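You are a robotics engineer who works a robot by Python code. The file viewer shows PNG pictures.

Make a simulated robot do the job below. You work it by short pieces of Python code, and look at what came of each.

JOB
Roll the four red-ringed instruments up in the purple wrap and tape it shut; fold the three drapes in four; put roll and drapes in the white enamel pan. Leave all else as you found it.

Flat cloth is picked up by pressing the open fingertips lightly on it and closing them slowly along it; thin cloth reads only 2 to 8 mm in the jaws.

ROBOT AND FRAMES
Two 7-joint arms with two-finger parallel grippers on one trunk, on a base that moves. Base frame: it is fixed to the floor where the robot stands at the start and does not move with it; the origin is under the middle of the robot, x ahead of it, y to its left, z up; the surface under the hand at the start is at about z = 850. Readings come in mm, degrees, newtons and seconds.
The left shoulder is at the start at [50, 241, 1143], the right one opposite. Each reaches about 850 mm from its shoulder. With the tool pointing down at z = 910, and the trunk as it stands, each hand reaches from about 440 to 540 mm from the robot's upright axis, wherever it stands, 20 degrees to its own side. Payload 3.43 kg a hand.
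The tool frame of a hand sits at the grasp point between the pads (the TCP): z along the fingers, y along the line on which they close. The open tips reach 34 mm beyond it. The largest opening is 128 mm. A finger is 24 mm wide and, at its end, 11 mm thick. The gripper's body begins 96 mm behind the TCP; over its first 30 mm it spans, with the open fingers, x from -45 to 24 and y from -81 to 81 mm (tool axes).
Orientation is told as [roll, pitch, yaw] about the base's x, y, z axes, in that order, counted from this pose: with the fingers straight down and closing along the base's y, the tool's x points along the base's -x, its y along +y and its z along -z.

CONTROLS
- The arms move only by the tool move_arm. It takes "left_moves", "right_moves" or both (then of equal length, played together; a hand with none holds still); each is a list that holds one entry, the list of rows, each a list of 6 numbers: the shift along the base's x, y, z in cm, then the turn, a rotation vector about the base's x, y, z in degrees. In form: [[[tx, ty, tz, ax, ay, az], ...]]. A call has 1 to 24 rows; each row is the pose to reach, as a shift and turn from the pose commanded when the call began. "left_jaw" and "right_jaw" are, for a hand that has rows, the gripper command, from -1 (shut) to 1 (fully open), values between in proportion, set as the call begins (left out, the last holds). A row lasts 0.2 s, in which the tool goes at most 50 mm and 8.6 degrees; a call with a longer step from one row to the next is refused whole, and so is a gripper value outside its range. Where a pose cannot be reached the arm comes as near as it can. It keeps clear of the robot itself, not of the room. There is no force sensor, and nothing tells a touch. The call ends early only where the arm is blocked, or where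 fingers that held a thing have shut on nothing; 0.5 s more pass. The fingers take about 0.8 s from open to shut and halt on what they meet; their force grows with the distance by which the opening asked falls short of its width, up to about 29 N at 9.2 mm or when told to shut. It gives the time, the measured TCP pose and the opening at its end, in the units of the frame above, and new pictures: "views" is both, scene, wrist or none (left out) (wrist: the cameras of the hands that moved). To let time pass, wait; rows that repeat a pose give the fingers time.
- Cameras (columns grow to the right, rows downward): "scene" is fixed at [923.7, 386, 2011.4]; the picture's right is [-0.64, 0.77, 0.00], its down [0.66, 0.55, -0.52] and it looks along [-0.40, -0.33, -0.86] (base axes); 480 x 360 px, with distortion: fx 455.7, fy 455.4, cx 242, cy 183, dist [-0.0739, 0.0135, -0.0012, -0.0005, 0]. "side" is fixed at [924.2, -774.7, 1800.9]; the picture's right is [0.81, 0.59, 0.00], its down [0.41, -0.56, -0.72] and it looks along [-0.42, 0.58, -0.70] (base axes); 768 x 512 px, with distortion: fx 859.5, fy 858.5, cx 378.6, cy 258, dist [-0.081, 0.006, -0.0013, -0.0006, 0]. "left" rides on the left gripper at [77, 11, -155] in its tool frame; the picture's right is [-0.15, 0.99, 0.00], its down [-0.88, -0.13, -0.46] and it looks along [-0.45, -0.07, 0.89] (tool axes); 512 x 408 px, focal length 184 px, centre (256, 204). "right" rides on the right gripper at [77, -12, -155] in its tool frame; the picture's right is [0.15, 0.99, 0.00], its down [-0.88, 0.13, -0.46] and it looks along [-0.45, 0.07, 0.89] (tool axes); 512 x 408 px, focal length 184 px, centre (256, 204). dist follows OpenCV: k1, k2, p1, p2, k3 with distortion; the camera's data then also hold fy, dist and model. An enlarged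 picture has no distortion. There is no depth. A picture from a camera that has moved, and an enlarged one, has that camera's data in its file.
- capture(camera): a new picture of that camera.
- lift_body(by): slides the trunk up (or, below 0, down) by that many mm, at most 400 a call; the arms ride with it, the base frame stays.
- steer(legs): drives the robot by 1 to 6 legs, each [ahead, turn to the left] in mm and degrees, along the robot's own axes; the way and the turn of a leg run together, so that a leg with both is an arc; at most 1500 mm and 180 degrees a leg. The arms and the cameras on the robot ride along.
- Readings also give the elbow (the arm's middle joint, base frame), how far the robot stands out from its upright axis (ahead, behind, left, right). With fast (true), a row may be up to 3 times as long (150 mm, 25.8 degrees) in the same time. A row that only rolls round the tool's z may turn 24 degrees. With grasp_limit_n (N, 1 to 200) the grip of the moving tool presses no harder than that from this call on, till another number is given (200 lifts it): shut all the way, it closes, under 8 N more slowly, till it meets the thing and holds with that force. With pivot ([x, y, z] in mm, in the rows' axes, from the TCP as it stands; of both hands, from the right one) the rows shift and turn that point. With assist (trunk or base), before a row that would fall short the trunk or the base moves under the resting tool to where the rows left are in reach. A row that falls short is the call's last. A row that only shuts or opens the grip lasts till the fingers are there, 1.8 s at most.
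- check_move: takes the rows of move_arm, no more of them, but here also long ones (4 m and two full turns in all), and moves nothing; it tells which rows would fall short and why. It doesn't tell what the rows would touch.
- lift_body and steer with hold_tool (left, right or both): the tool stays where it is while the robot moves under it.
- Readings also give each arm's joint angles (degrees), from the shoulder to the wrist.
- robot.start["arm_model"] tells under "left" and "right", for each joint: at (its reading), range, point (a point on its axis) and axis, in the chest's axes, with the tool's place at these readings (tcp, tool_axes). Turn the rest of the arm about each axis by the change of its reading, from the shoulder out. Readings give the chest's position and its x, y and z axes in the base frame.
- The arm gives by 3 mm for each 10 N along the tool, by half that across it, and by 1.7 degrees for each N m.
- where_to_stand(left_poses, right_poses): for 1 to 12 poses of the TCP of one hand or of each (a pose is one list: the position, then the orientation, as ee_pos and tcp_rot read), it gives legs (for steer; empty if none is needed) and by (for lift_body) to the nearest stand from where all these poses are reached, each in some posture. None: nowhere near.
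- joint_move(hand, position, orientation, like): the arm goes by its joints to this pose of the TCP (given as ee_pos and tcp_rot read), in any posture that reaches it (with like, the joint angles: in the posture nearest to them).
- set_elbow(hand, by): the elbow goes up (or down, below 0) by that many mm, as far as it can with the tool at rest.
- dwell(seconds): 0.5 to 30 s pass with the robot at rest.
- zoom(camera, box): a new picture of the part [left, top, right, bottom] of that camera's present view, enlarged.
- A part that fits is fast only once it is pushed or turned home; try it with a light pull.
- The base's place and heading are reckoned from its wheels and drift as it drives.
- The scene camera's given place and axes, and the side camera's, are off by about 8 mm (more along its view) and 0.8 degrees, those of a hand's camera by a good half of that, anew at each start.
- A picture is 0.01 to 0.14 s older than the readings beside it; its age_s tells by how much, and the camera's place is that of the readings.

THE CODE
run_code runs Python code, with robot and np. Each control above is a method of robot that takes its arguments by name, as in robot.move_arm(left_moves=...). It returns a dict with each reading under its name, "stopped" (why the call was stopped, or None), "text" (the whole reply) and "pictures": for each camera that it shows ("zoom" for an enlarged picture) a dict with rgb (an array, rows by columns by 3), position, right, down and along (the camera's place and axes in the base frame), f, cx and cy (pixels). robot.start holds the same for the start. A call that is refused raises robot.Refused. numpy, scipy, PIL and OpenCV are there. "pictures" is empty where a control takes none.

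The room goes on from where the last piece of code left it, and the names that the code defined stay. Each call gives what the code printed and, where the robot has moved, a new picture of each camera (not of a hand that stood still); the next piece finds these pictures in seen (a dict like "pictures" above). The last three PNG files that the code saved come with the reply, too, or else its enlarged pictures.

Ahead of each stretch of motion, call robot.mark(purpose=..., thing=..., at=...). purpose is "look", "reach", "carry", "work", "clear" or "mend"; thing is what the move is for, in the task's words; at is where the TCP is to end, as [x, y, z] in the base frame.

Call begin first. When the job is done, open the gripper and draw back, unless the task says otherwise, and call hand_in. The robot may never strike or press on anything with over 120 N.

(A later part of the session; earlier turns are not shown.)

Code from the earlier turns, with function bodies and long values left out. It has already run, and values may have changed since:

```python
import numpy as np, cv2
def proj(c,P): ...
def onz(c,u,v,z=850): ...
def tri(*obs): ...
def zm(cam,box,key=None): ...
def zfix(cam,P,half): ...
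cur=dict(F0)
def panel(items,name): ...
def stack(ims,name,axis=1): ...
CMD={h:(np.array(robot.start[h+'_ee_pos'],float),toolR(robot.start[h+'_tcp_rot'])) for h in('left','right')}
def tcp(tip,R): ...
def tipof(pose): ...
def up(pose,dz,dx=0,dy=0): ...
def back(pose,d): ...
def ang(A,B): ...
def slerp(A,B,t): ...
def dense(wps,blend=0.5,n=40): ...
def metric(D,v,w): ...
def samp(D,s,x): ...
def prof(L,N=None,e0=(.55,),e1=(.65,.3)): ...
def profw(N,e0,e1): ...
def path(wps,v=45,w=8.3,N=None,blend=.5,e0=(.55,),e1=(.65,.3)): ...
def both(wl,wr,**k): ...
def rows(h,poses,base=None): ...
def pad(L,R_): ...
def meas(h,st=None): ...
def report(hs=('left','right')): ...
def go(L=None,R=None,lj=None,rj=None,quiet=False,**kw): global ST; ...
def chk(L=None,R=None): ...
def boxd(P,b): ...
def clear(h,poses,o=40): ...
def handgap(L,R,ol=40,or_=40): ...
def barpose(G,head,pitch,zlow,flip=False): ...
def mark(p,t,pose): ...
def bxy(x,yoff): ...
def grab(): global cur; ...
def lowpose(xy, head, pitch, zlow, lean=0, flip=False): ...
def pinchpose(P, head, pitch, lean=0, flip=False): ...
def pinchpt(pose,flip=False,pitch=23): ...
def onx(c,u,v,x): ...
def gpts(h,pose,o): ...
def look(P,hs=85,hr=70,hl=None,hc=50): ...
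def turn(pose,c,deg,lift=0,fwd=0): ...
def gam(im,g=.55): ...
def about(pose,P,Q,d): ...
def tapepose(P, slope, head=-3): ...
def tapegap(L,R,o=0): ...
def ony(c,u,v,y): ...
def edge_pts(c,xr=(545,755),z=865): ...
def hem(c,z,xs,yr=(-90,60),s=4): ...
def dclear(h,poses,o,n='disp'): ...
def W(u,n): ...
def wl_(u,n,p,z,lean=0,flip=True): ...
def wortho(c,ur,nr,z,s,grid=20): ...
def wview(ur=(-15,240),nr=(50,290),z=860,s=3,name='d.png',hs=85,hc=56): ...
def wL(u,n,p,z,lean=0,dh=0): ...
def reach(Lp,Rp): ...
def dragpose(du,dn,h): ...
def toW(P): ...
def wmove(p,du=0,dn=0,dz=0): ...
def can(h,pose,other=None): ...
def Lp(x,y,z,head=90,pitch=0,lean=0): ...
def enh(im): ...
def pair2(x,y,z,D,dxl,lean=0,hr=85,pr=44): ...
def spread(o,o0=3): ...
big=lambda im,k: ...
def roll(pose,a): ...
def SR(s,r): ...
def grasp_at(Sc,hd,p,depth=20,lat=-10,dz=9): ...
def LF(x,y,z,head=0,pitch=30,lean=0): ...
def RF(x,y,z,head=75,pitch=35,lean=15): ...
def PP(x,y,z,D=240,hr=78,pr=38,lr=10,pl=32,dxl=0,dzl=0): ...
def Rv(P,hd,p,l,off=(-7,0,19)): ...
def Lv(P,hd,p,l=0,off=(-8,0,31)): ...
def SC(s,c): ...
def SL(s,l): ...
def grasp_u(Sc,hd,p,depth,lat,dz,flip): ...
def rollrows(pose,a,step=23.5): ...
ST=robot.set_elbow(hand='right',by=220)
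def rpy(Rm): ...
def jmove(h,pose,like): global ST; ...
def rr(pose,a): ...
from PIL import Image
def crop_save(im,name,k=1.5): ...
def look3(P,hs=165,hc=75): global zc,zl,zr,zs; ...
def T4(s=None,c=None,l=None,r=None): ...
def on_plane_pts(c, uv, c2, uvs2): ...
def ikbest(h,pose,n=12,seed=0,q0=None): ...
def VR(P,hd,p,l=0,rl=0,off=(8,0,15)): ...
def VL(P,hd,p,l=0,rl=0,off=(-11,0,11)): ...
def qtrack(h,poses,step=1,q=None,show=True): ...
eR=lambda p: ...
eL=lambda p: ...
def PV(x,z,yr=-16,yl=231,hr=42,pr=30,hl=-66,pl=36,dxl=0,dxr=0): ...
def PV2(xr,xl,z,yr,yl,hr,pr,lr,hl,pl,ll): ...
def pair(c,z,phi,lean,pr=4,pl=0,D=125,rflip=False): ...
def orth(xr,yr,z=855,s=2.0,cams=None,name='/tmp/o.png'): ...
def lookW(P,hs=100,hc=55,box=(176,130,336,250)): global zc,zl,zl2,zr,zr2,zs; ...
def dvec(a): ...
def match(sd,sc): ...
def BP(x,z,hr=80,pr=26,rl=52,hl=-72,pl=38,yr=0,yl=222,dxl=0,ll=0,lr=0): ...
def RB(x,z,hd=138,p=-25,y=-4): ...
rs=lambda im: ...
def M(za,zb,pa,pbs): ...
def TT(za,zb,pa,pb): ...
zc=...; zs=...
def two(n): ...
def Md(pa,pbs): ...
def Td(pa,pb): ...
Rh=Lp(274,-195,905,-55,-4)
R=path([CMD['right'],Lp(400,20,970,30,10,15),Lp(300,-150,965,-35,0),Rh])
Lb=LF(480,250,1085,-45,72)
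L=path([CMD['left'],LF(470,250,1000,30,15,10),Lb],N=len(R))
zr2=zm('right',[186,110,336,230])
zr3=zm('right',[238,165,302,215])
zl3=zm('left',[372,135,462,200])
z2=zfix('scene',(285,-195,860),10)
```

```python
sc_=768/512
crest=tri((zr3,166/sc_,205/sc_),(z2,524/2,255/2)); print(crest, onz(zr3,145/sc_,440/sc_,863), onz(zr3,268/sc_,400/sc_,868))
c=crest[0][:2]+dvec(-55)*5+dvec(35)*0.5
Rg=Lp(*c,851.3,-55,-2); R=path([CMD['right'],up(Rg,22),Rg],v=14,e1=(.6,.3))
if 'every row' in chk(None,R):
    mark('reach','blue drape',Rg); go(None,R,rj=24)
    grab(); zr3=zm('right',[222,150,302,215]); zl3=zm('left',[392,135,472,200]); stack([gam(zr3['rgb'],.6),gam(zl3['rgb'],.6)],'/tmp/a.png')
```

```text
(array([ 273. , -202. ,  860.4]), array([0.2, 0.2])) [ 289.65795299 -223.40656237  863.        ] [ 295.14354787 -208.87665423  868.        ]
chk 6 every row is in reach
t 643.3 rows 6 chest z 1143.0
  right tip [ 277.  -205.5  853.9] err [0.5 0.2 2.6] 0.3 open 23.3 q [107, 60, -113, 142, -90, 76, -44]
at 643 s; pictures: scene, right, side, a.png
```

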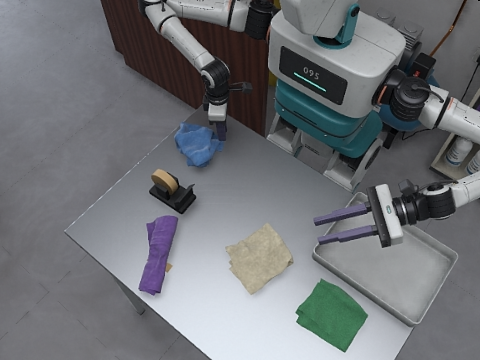

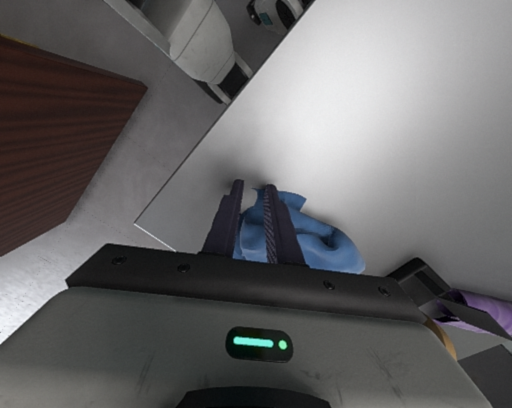

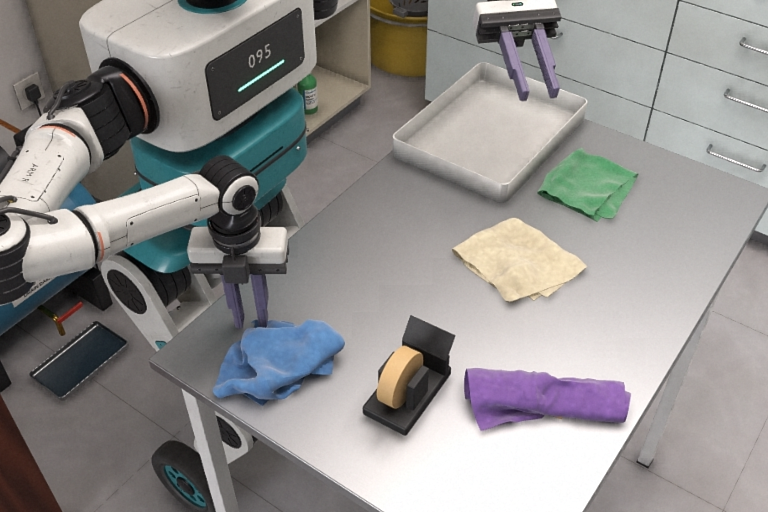

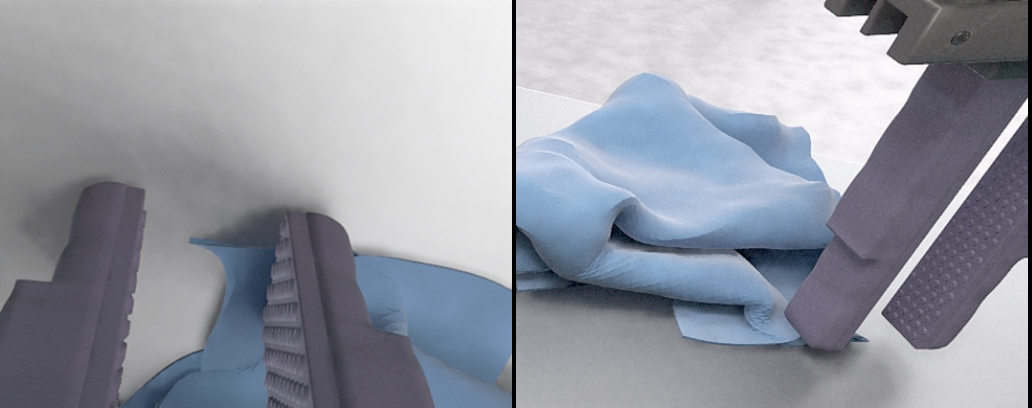

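```python
Rg2=Lp(*(c+dvec(35)*0.5),851.3,-55,-2,-6)
for s in(-1,1): print(Rg2[0]+Rg2[1]@np.array([0,s*12,34]),Rg2[0]+Rg2[1]@np.array([0,s*23,34]))
print(can('right',Rg2))
```

```text
[ 266.9110585  -212.36739568  850.04565844] [ 257.94974742 -218.64217325  848.89584534]
[ 286.46300995 -198.67697189  852.55434156] [ 295.42432103 -192.40219432  853.70415466]
joint 4 at its end (1 is at the shoulder); short by 3.0 mm and 4.0 deg
at 643 s; pictures: scene, side
```

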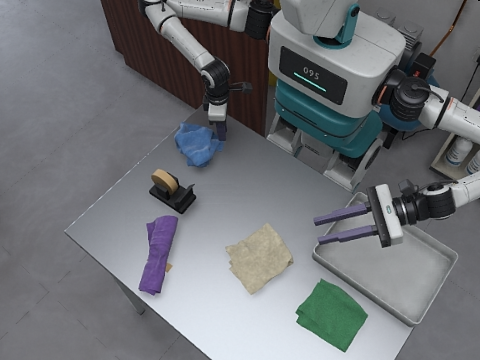

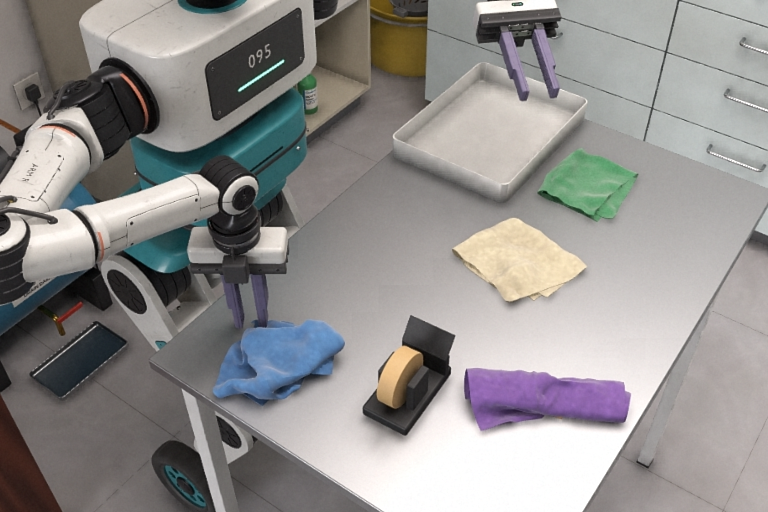

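```python
mark('work','blue drape',CMD['right']); go(rj=0,grasp_limit_n=7.5)
grab(); zr3=zm('right',[222,150,302,215]); zl3=zm('left',[392,135,472,200]); z2=zfix('scene',(285,-195,860),14); stack([gam(zr3['rgb'],.6),gam(zl3['rgb'],.6),gam(z2['rgb'],.6)],'/tmp/a.png')
```

```text
t 645.3 rows 1 chest z 1141.6
  right tip [ 277.7 -205.1  854.1] err [1.  0.8 2.8] 0.6 open 0.0 q [109, 59, -115, 143, -90, 76, -44]
at 645 s; pictures: scene, right, side, a.png
```

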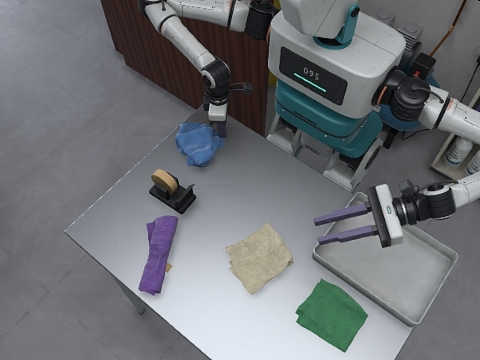

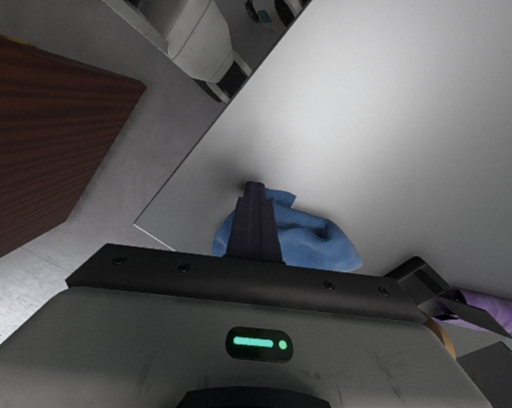

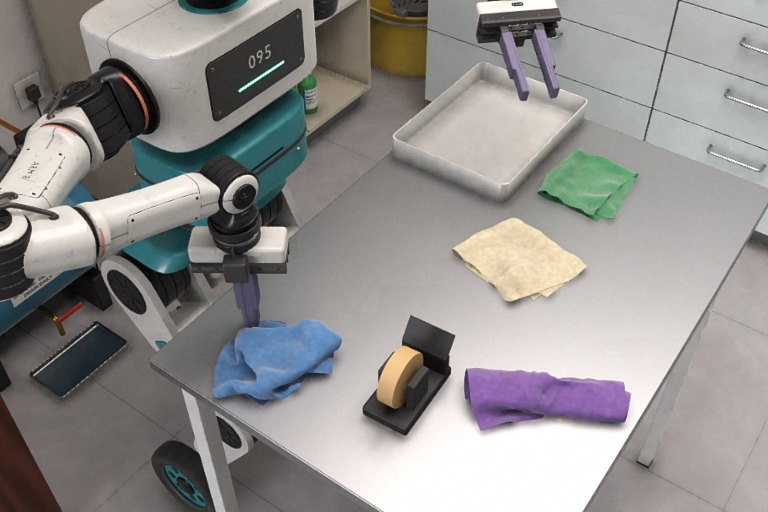

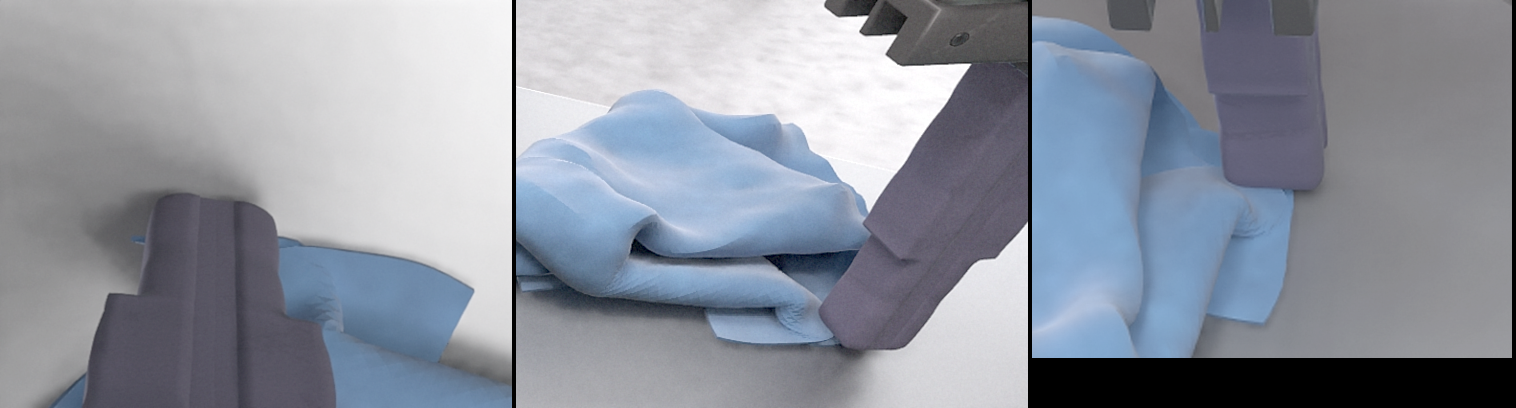

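```python
Rh=Lp(283,-190,912,-55,-4); R=path([CMD['right'],up(CMD['right'],25),Rh],v=25)
if 'every row' in chk(None,R):
    mark('mend','blue drape',Rh); go(None,R[:2],quiet=True); go(None,R[2:],rj=44)
    grab(); zr3=zm('right',[212,150,312,230]); zl3=zm('left',[382,135,472,200]); z2=zfix('scene',(300,-190,860),17); z1=zfix('side',(300,-190,860),30)
    up2=lambda im,s=1.5:np.array(Image.fromarray(im).resize((int(im.shape[1]*s),int(im.shape[0]*s)),Image.LANCZOS))
    stack([gam(up2(zr3['rgb']),.6),gam(up2(zl3['rgb']),.6)],'/tmp/a.png'); stack([gam(z1['rgb'],.7),gam(up2(z2['rgb']),.6)],'/tmp/b.png')
```

```text
chk 5 every row is in reach
t 647.2 rows 3 chest z 1141.6
  right tip [ 283.1 -189.3  912.3] err [0.1 0.7 0.3] 0.3 open 44.0 q [115, 58, -107, 139, -75, 80, -47]
at 647 s; pictures: scene, right, side, a.png, b.png
```

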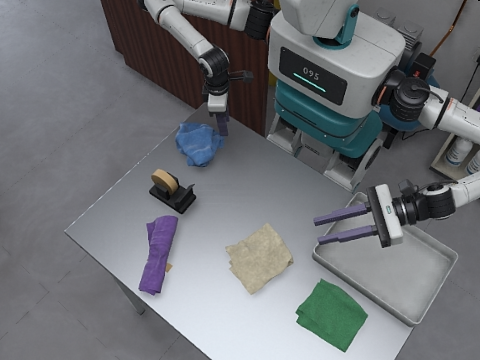

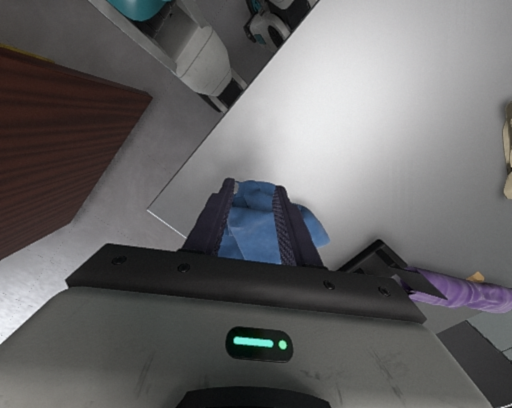

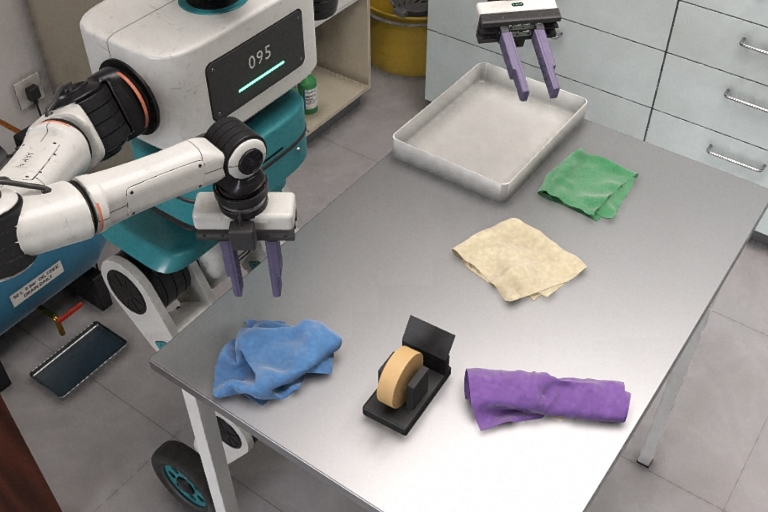

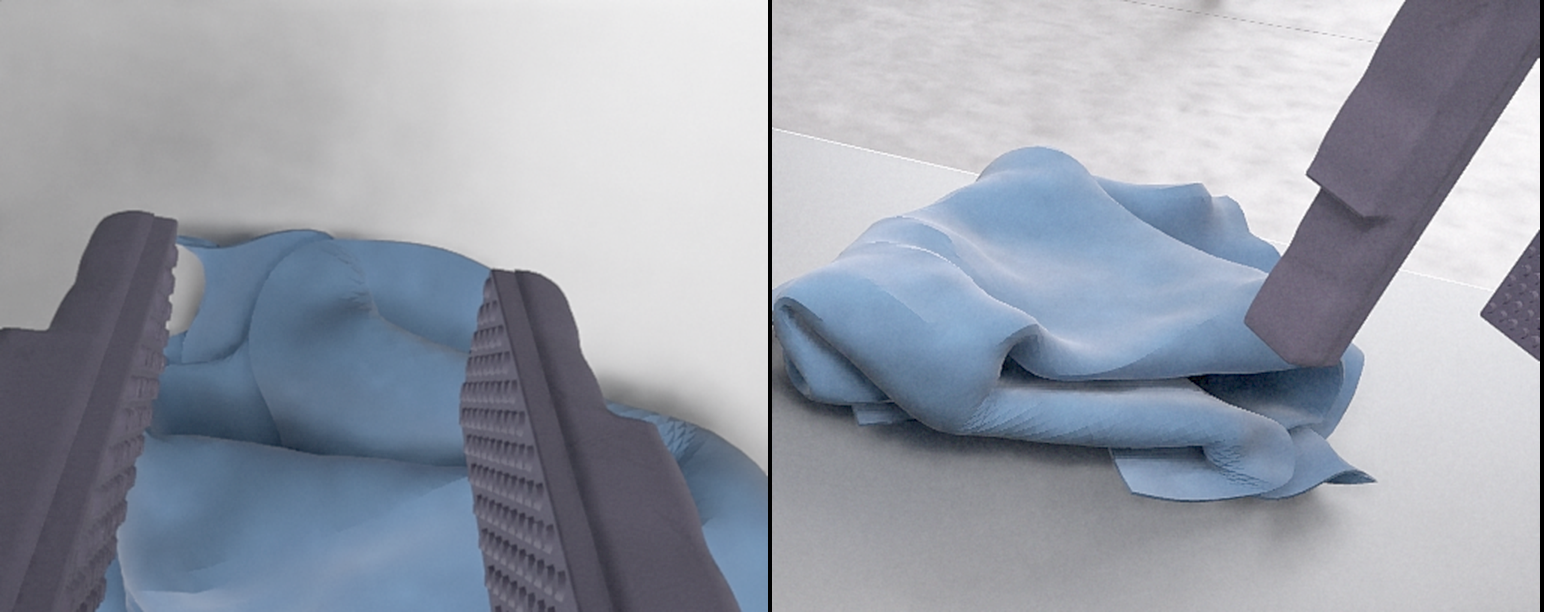

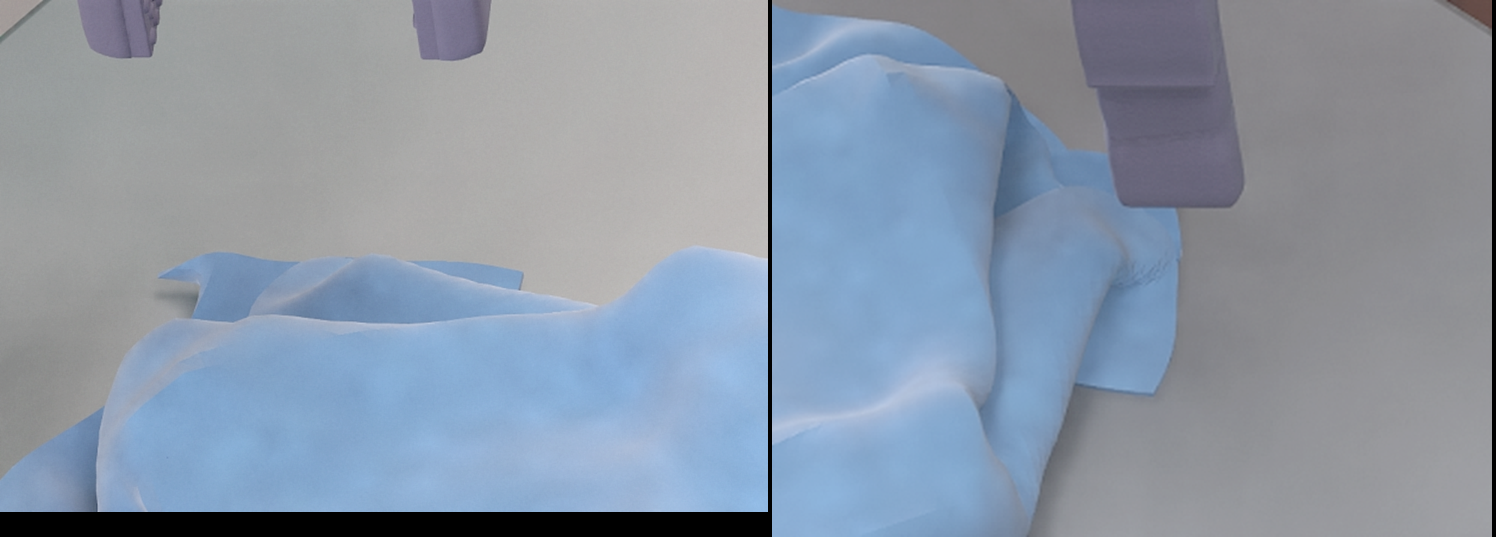

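```python
C5=tri((z1,522,272),(z2,(1155-772)/1.5,393/1.5),(zl3,(1133-772)/1.5,493/1.5)); print(C5)
for p in [(1155,393),(1075,383),(1172,345),(1178,300),(1177,258)]: print(p,onz(z2,(p[0]-772)/1.5,p[1]/1.5,852.3).round(1))
print('tube near side',[onz(z2,(p[0]-772)/1.5,p[1]/1.5,864).round(1) for p in [(1120,265),(1090,335),(1060,420),(1040,480)]])
for p in [(1133,493),(1110,448),(1210,448),(1260,497)]: print(p,onz(zl3,(p[0]-772)/1.5,p[1]/1.5,852.3).round(1))
```

```text
(array([ 316.9, -173.5,  851.8]), array([1.9, 2.7, 4.5]))
(1155, 393) [ 314.2 -174.4  852.3]
(1075, 383) [ 322.2 -188.4  852.3]
(1172, 345) [ 303.1 -179.2  852.3]
(1178, 300) [ 293.8 -185.4  852.3]
(1177, 258) [ 285.9 -192.2  852.3]
tube near side [array([ 300.7, -194.2,  864. ]), array([ 317.5, -187.8,  864. ]), array([ 336.9, -179.1,  864. ]), array([ 350.3, -173. ,  864. ])]
(1133, 493) [ 321.  -169.   852.3]
(1110, 448) [ 330.7 -187.6  852.3]
(1210, 448) [ 308.9 -201.7  852.3]
(1260, 497) [ 294.  -184.7  852.3]
at 647 s; pictures: none, as the robot has not moved
```

```python
z1=zfix('side',(370,-205,880),40); z2=zfix('scene',(370,-205,880),21); zl3=zm('left',[372,135,462,200])
stack([gam(z1['rgb'],.8),gam(up2(z2['rgb']),.65)],'/tmp/a.png'); crop_save(gam(zl3['rgb'],.6),'/tmp/b.png',2)
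```

```text
at 647 s; pictures: a.png, b.png
```

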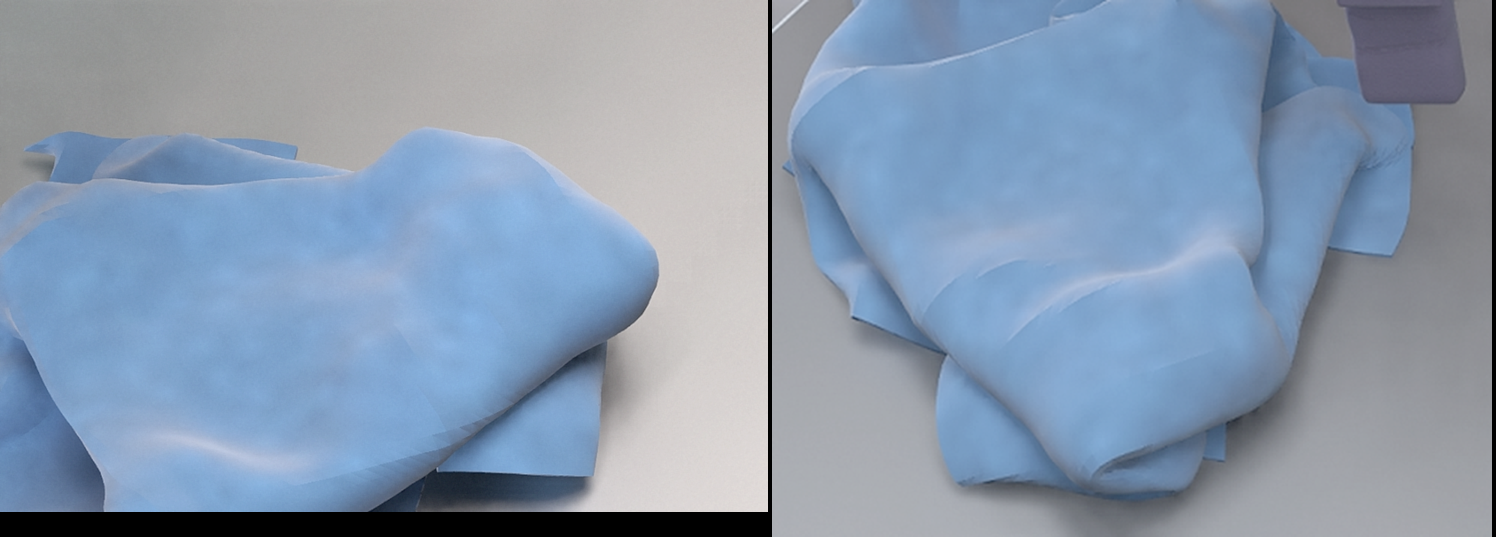

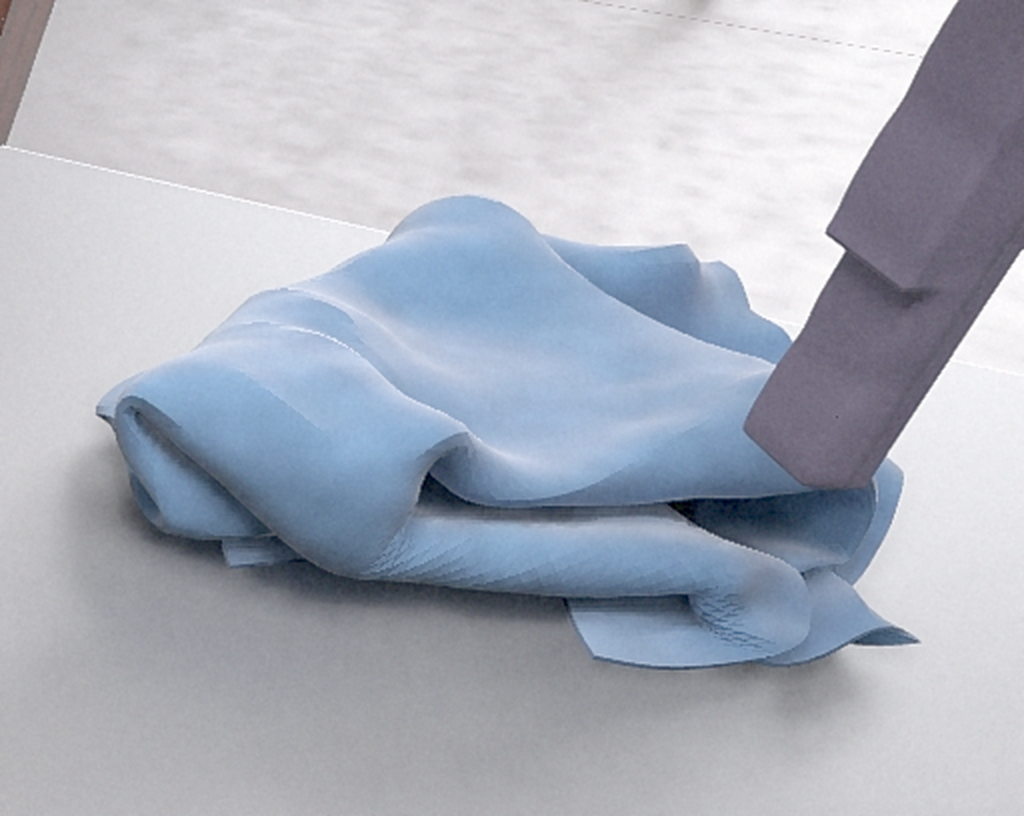

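```python
import inspect
look3((350,-240,875),130,60)
crop_save(gam(cur['right']['rgb'],.8),'/tmp/c.png',2)
report()
print(zs['rgb'].shape, zc['rgb'].shape)
```

```text
left tip [ 480.1  250.2 1084.9] err [ 0.1  0.1 -0.1] 0.2 open 35.9 q [77, 99, -73, 126, -46, 27, -42]
  right tip [ 283.1 -189.3  912.3] err [0.1 0.7 0.3] 0.3 open 44.0 q [115, 58, -107, 139, -75, 80, -47]
(512, 768, 3) (358, 480, 3)
at 647 s; pictures: a.png, b.png, c.png
```

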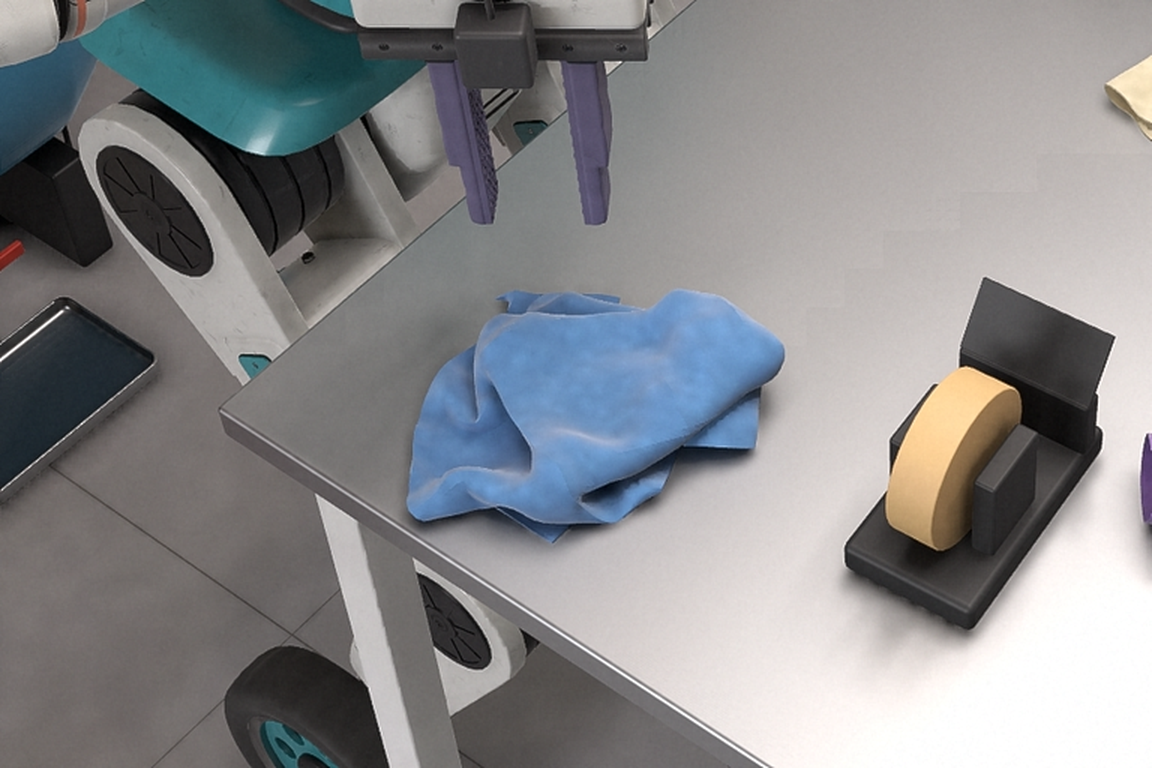

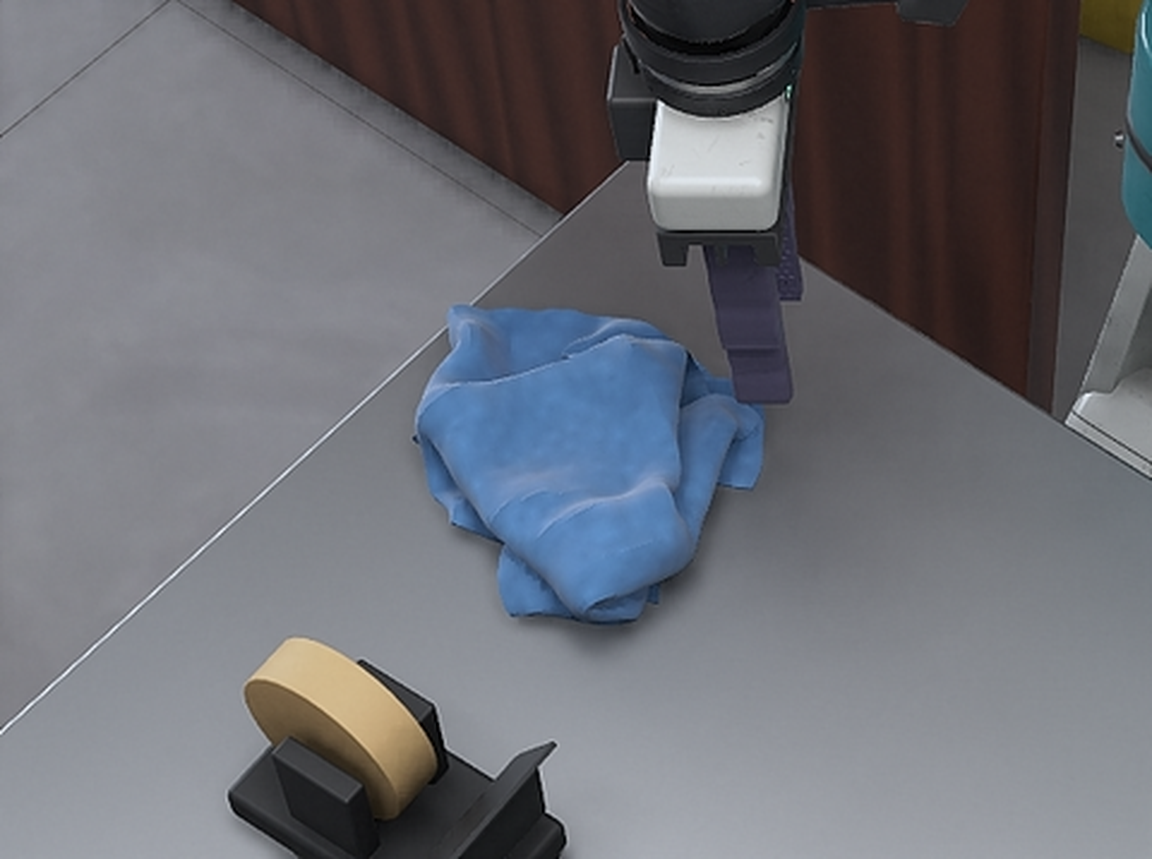

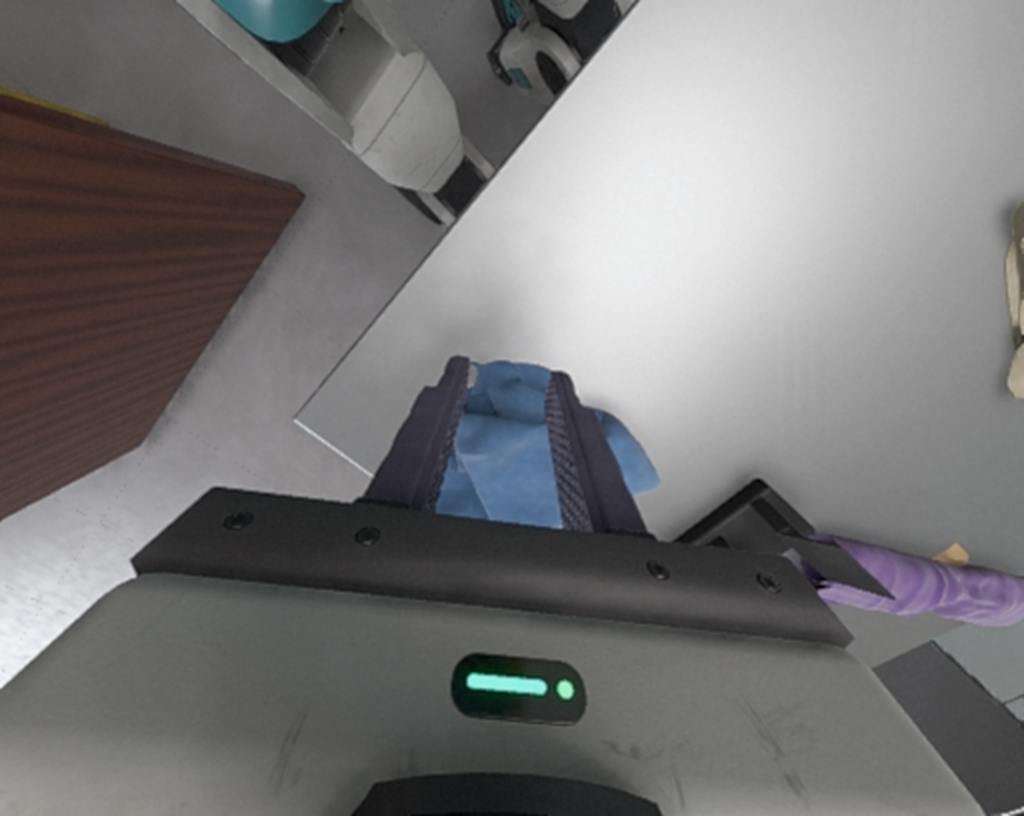

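```python
print(tri((z2,(1095-772)/1.5,470/1.5),(zl3,130/2,400/2)))
print(tri((z2,(1240-772)/1.5,252/1.5),(zl3,462/2,435/2)))
print(proj(cur['left'],(350,-240,875)))
u,v=proj(cur['left'],(360,-220,875))[0]
zl4=zm('left',[u-48,v-38,u+48,v+38]); crop_save(gam(zl4['rgb'],.8),'/tmp/c.png',2)
zs2=zfix('side',(395,-200,880),64); crop_save(zs2['rgb'],'/tmp/a.png',1.5)
zc2=zfix('scene',(385,-200,880),40); crop_save(zc2['rgb'],'/tmp/b.png',2.4)
```

```text
(array([ 423.4, -172.2,  884.3]), array([2.6, 2.6]))
(array([ 360.4, -181.9,  891.8]), array([3.6, 3.6]))
[[419.89505411 164.47668812]]
at 647 s; pictures: c.png, a.png, b.png
```

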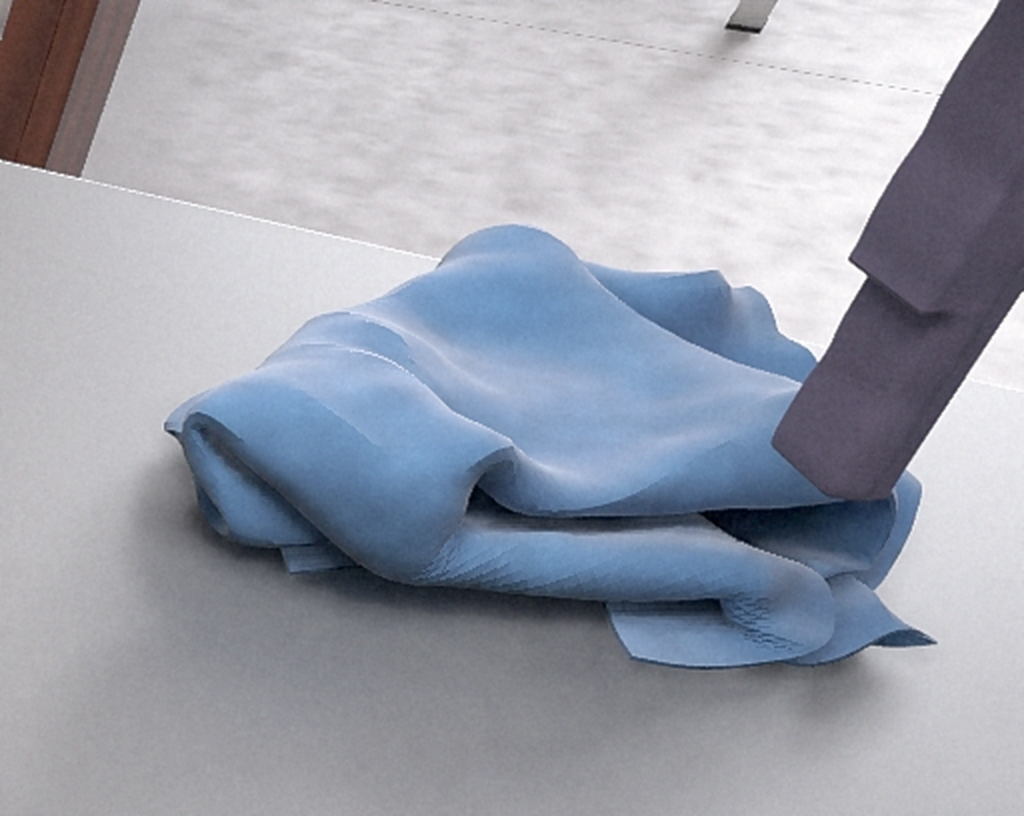

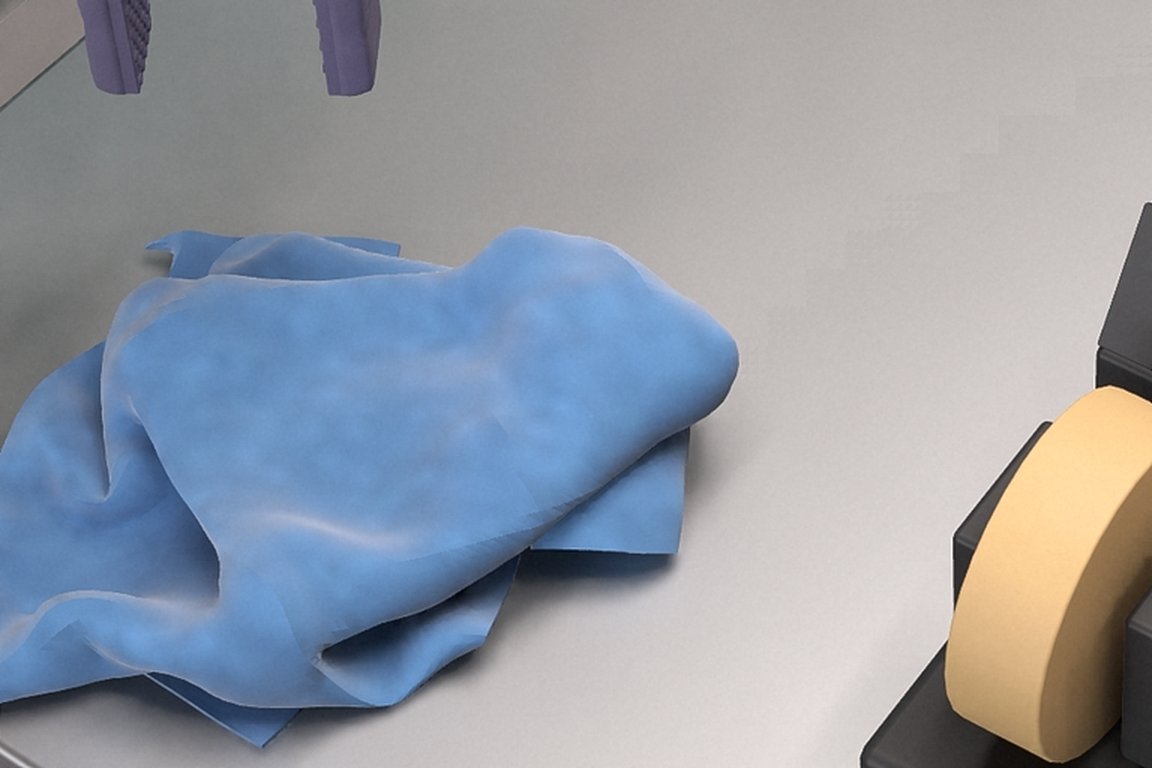

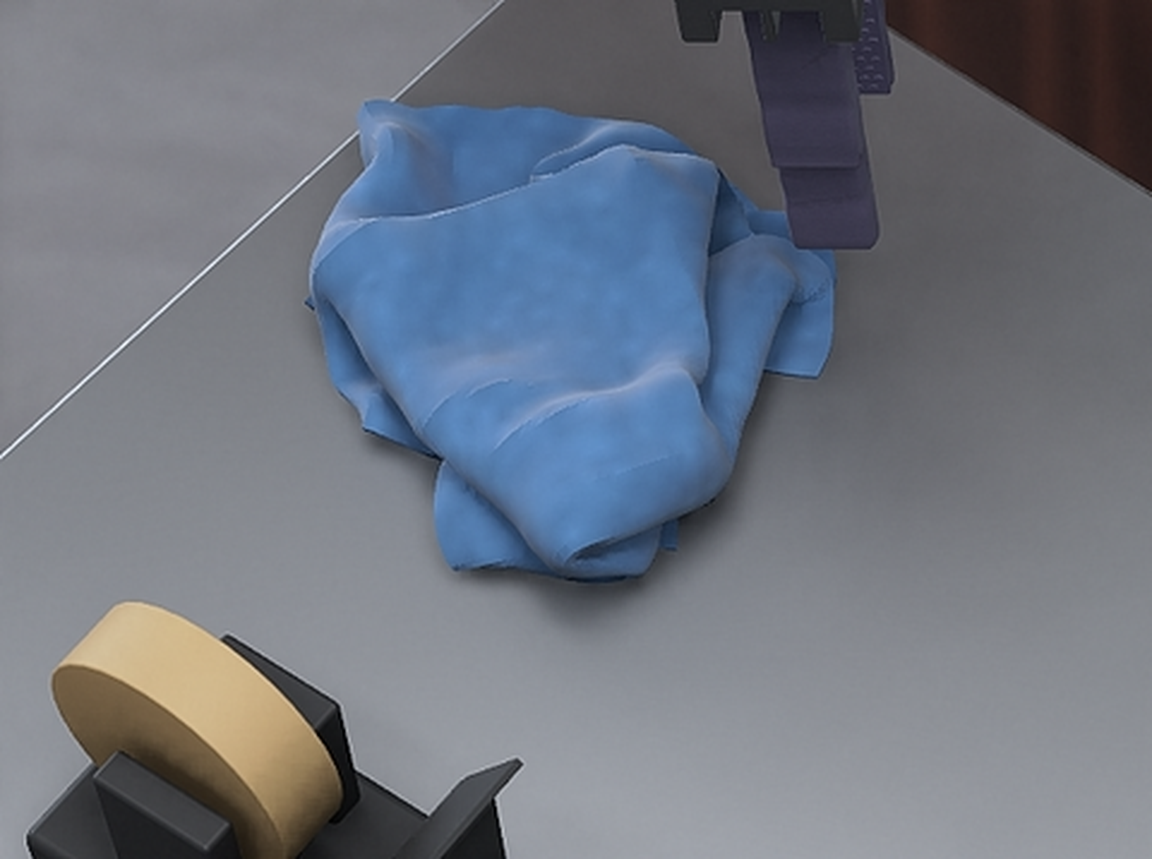

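```python
print('nose',tri((zs2,725/1.5,335/1.5),(zc2,570/2.4,552/2.4),(zl4,195/2,413/2)))
print('hump',tri((zs2,520/1.5,229/1.5),(zc2,690/2.4,375/2.4),(zl4,510/2,447/2)))
orth((320,470),(-270,-140),z=878,s=4,cams=(zs2,zc2,zl4))
G=RF(404,-186,868,38,6,0)
print(can('right',G)); 
for z in (1250,1290):
  for hd,p in ((38,70),(20,70),(0,70),(60,70),(85,70),(38,50),(38,35)):
    print(z,hd,p,can('right',RF(540,50,z,hd,p,0)))
```

```text
nose (array([ 421.4, -172.4,  886.1]), array([3.8, 1.6, 5.3]))
hump (array([ 361.1, -180.2,  893.5]), array([0.6, 3.5, 3. ]))
ok
1250 38 70 ok
1250 20 70 ok
1250 0 70 ok
1250 60 70 ok
1250 85 70 ok
1250 38 50 ok
1250 38 35 ok
1290 38 70 ok
1290 20 70 ok
1290 0 70 ok
1290 60 70 ok
1290 85 70 ok
1290 38 50 ok
1290 38 35 ok
at 647 s; pictures: scene, side, o.png
```

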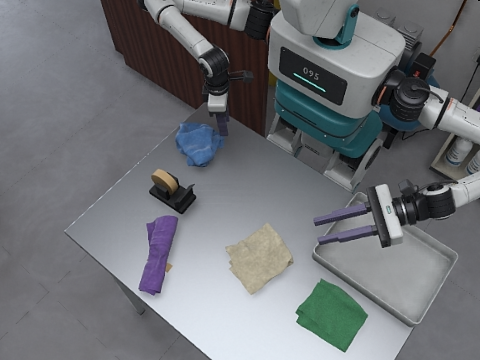

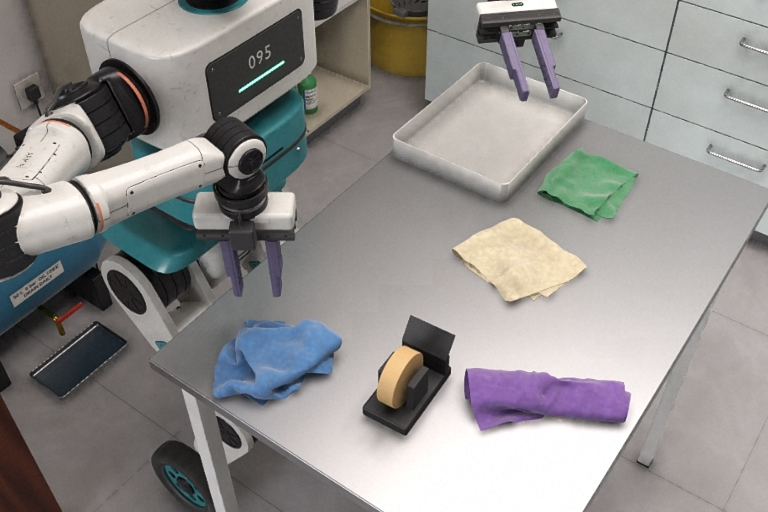

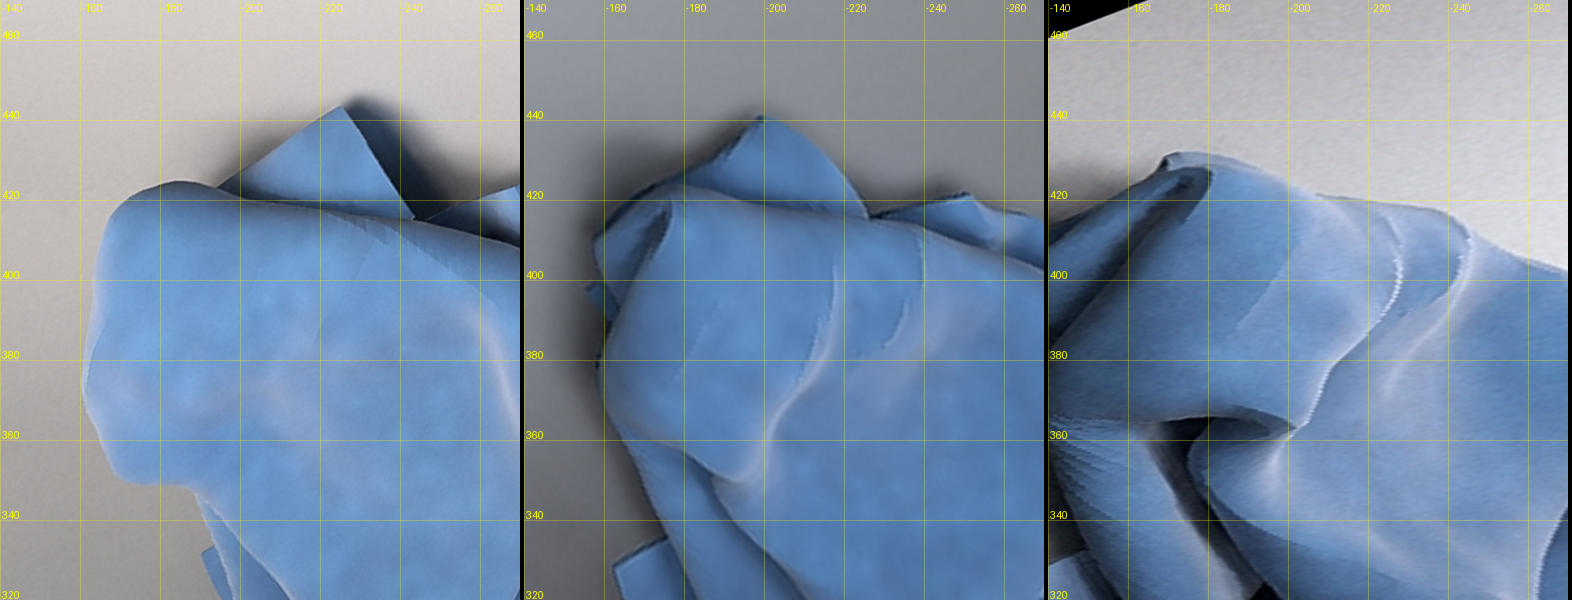

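```python
G=RF(405,-185,870,40,6,0)
w=[CMD['right'],RF(335,-186,932,95,0,0),RF(400,-187,925,42,5,0),RF(404,-185.5,900,40,6,0),G]
R=path(w,v=40,w=8.3)
chk(R=R); qtrack('right',R,3); clear('right',R,76)
```

```text
chk 13 every row is in reach
   [116, 57, -107, 138, -75, 81, -43] 0.1 0.0 [219.0, -491.0, 1217.0]
   [118, 52, -108, 131, -74, 82, -21] 0.1 0.1 [235.0, -474.0, 1233.0]
   [118, 51, -110, 125, -75, 80, -1] 0.2 0.0 [239.0, -469.0, 1235.0]
   [118, 50, -112, 121, -77, 77, 19] 0.2 0.1 [242.0, -467.0, 1236.0]
   [112, 49, -117, 121, -85, 69, 28] 0.2 0.0 [254.0, -464.0, 1215.0]
   [112, 49, -117, 121, -85, 69, 28] 0.2 0.0 [254.0, -464.0, 1215.0]
right clear {'fing-table': (18.4, 12), 'fing-blue': (0.0, 0)}
at 647 s; pictures: scene, side
```

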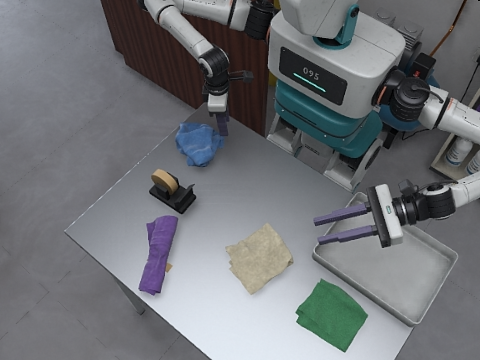

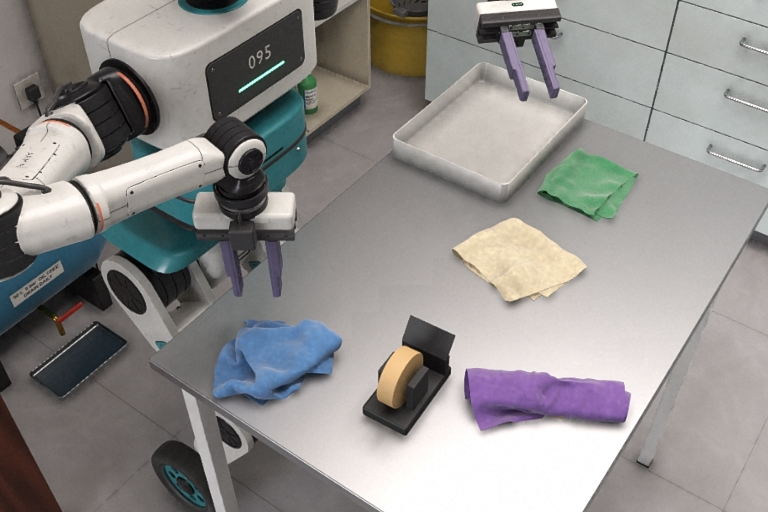

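```python
mark('reach','blue drape',G)
go(R=R,rj=76)
lookW((405,-185,880),90,45)
```

```text
t 650.3 rows 13 chest z 1142.9
  right tip [ 404.6 -184.4  870.1] err [-0.3  0.7  0.1] 0.3 open 75.8 q [112, 49, -117, 121, -85, 69, 28]
at 650 s; pictures: scene, right, side, a.png, b.png, c.png
```

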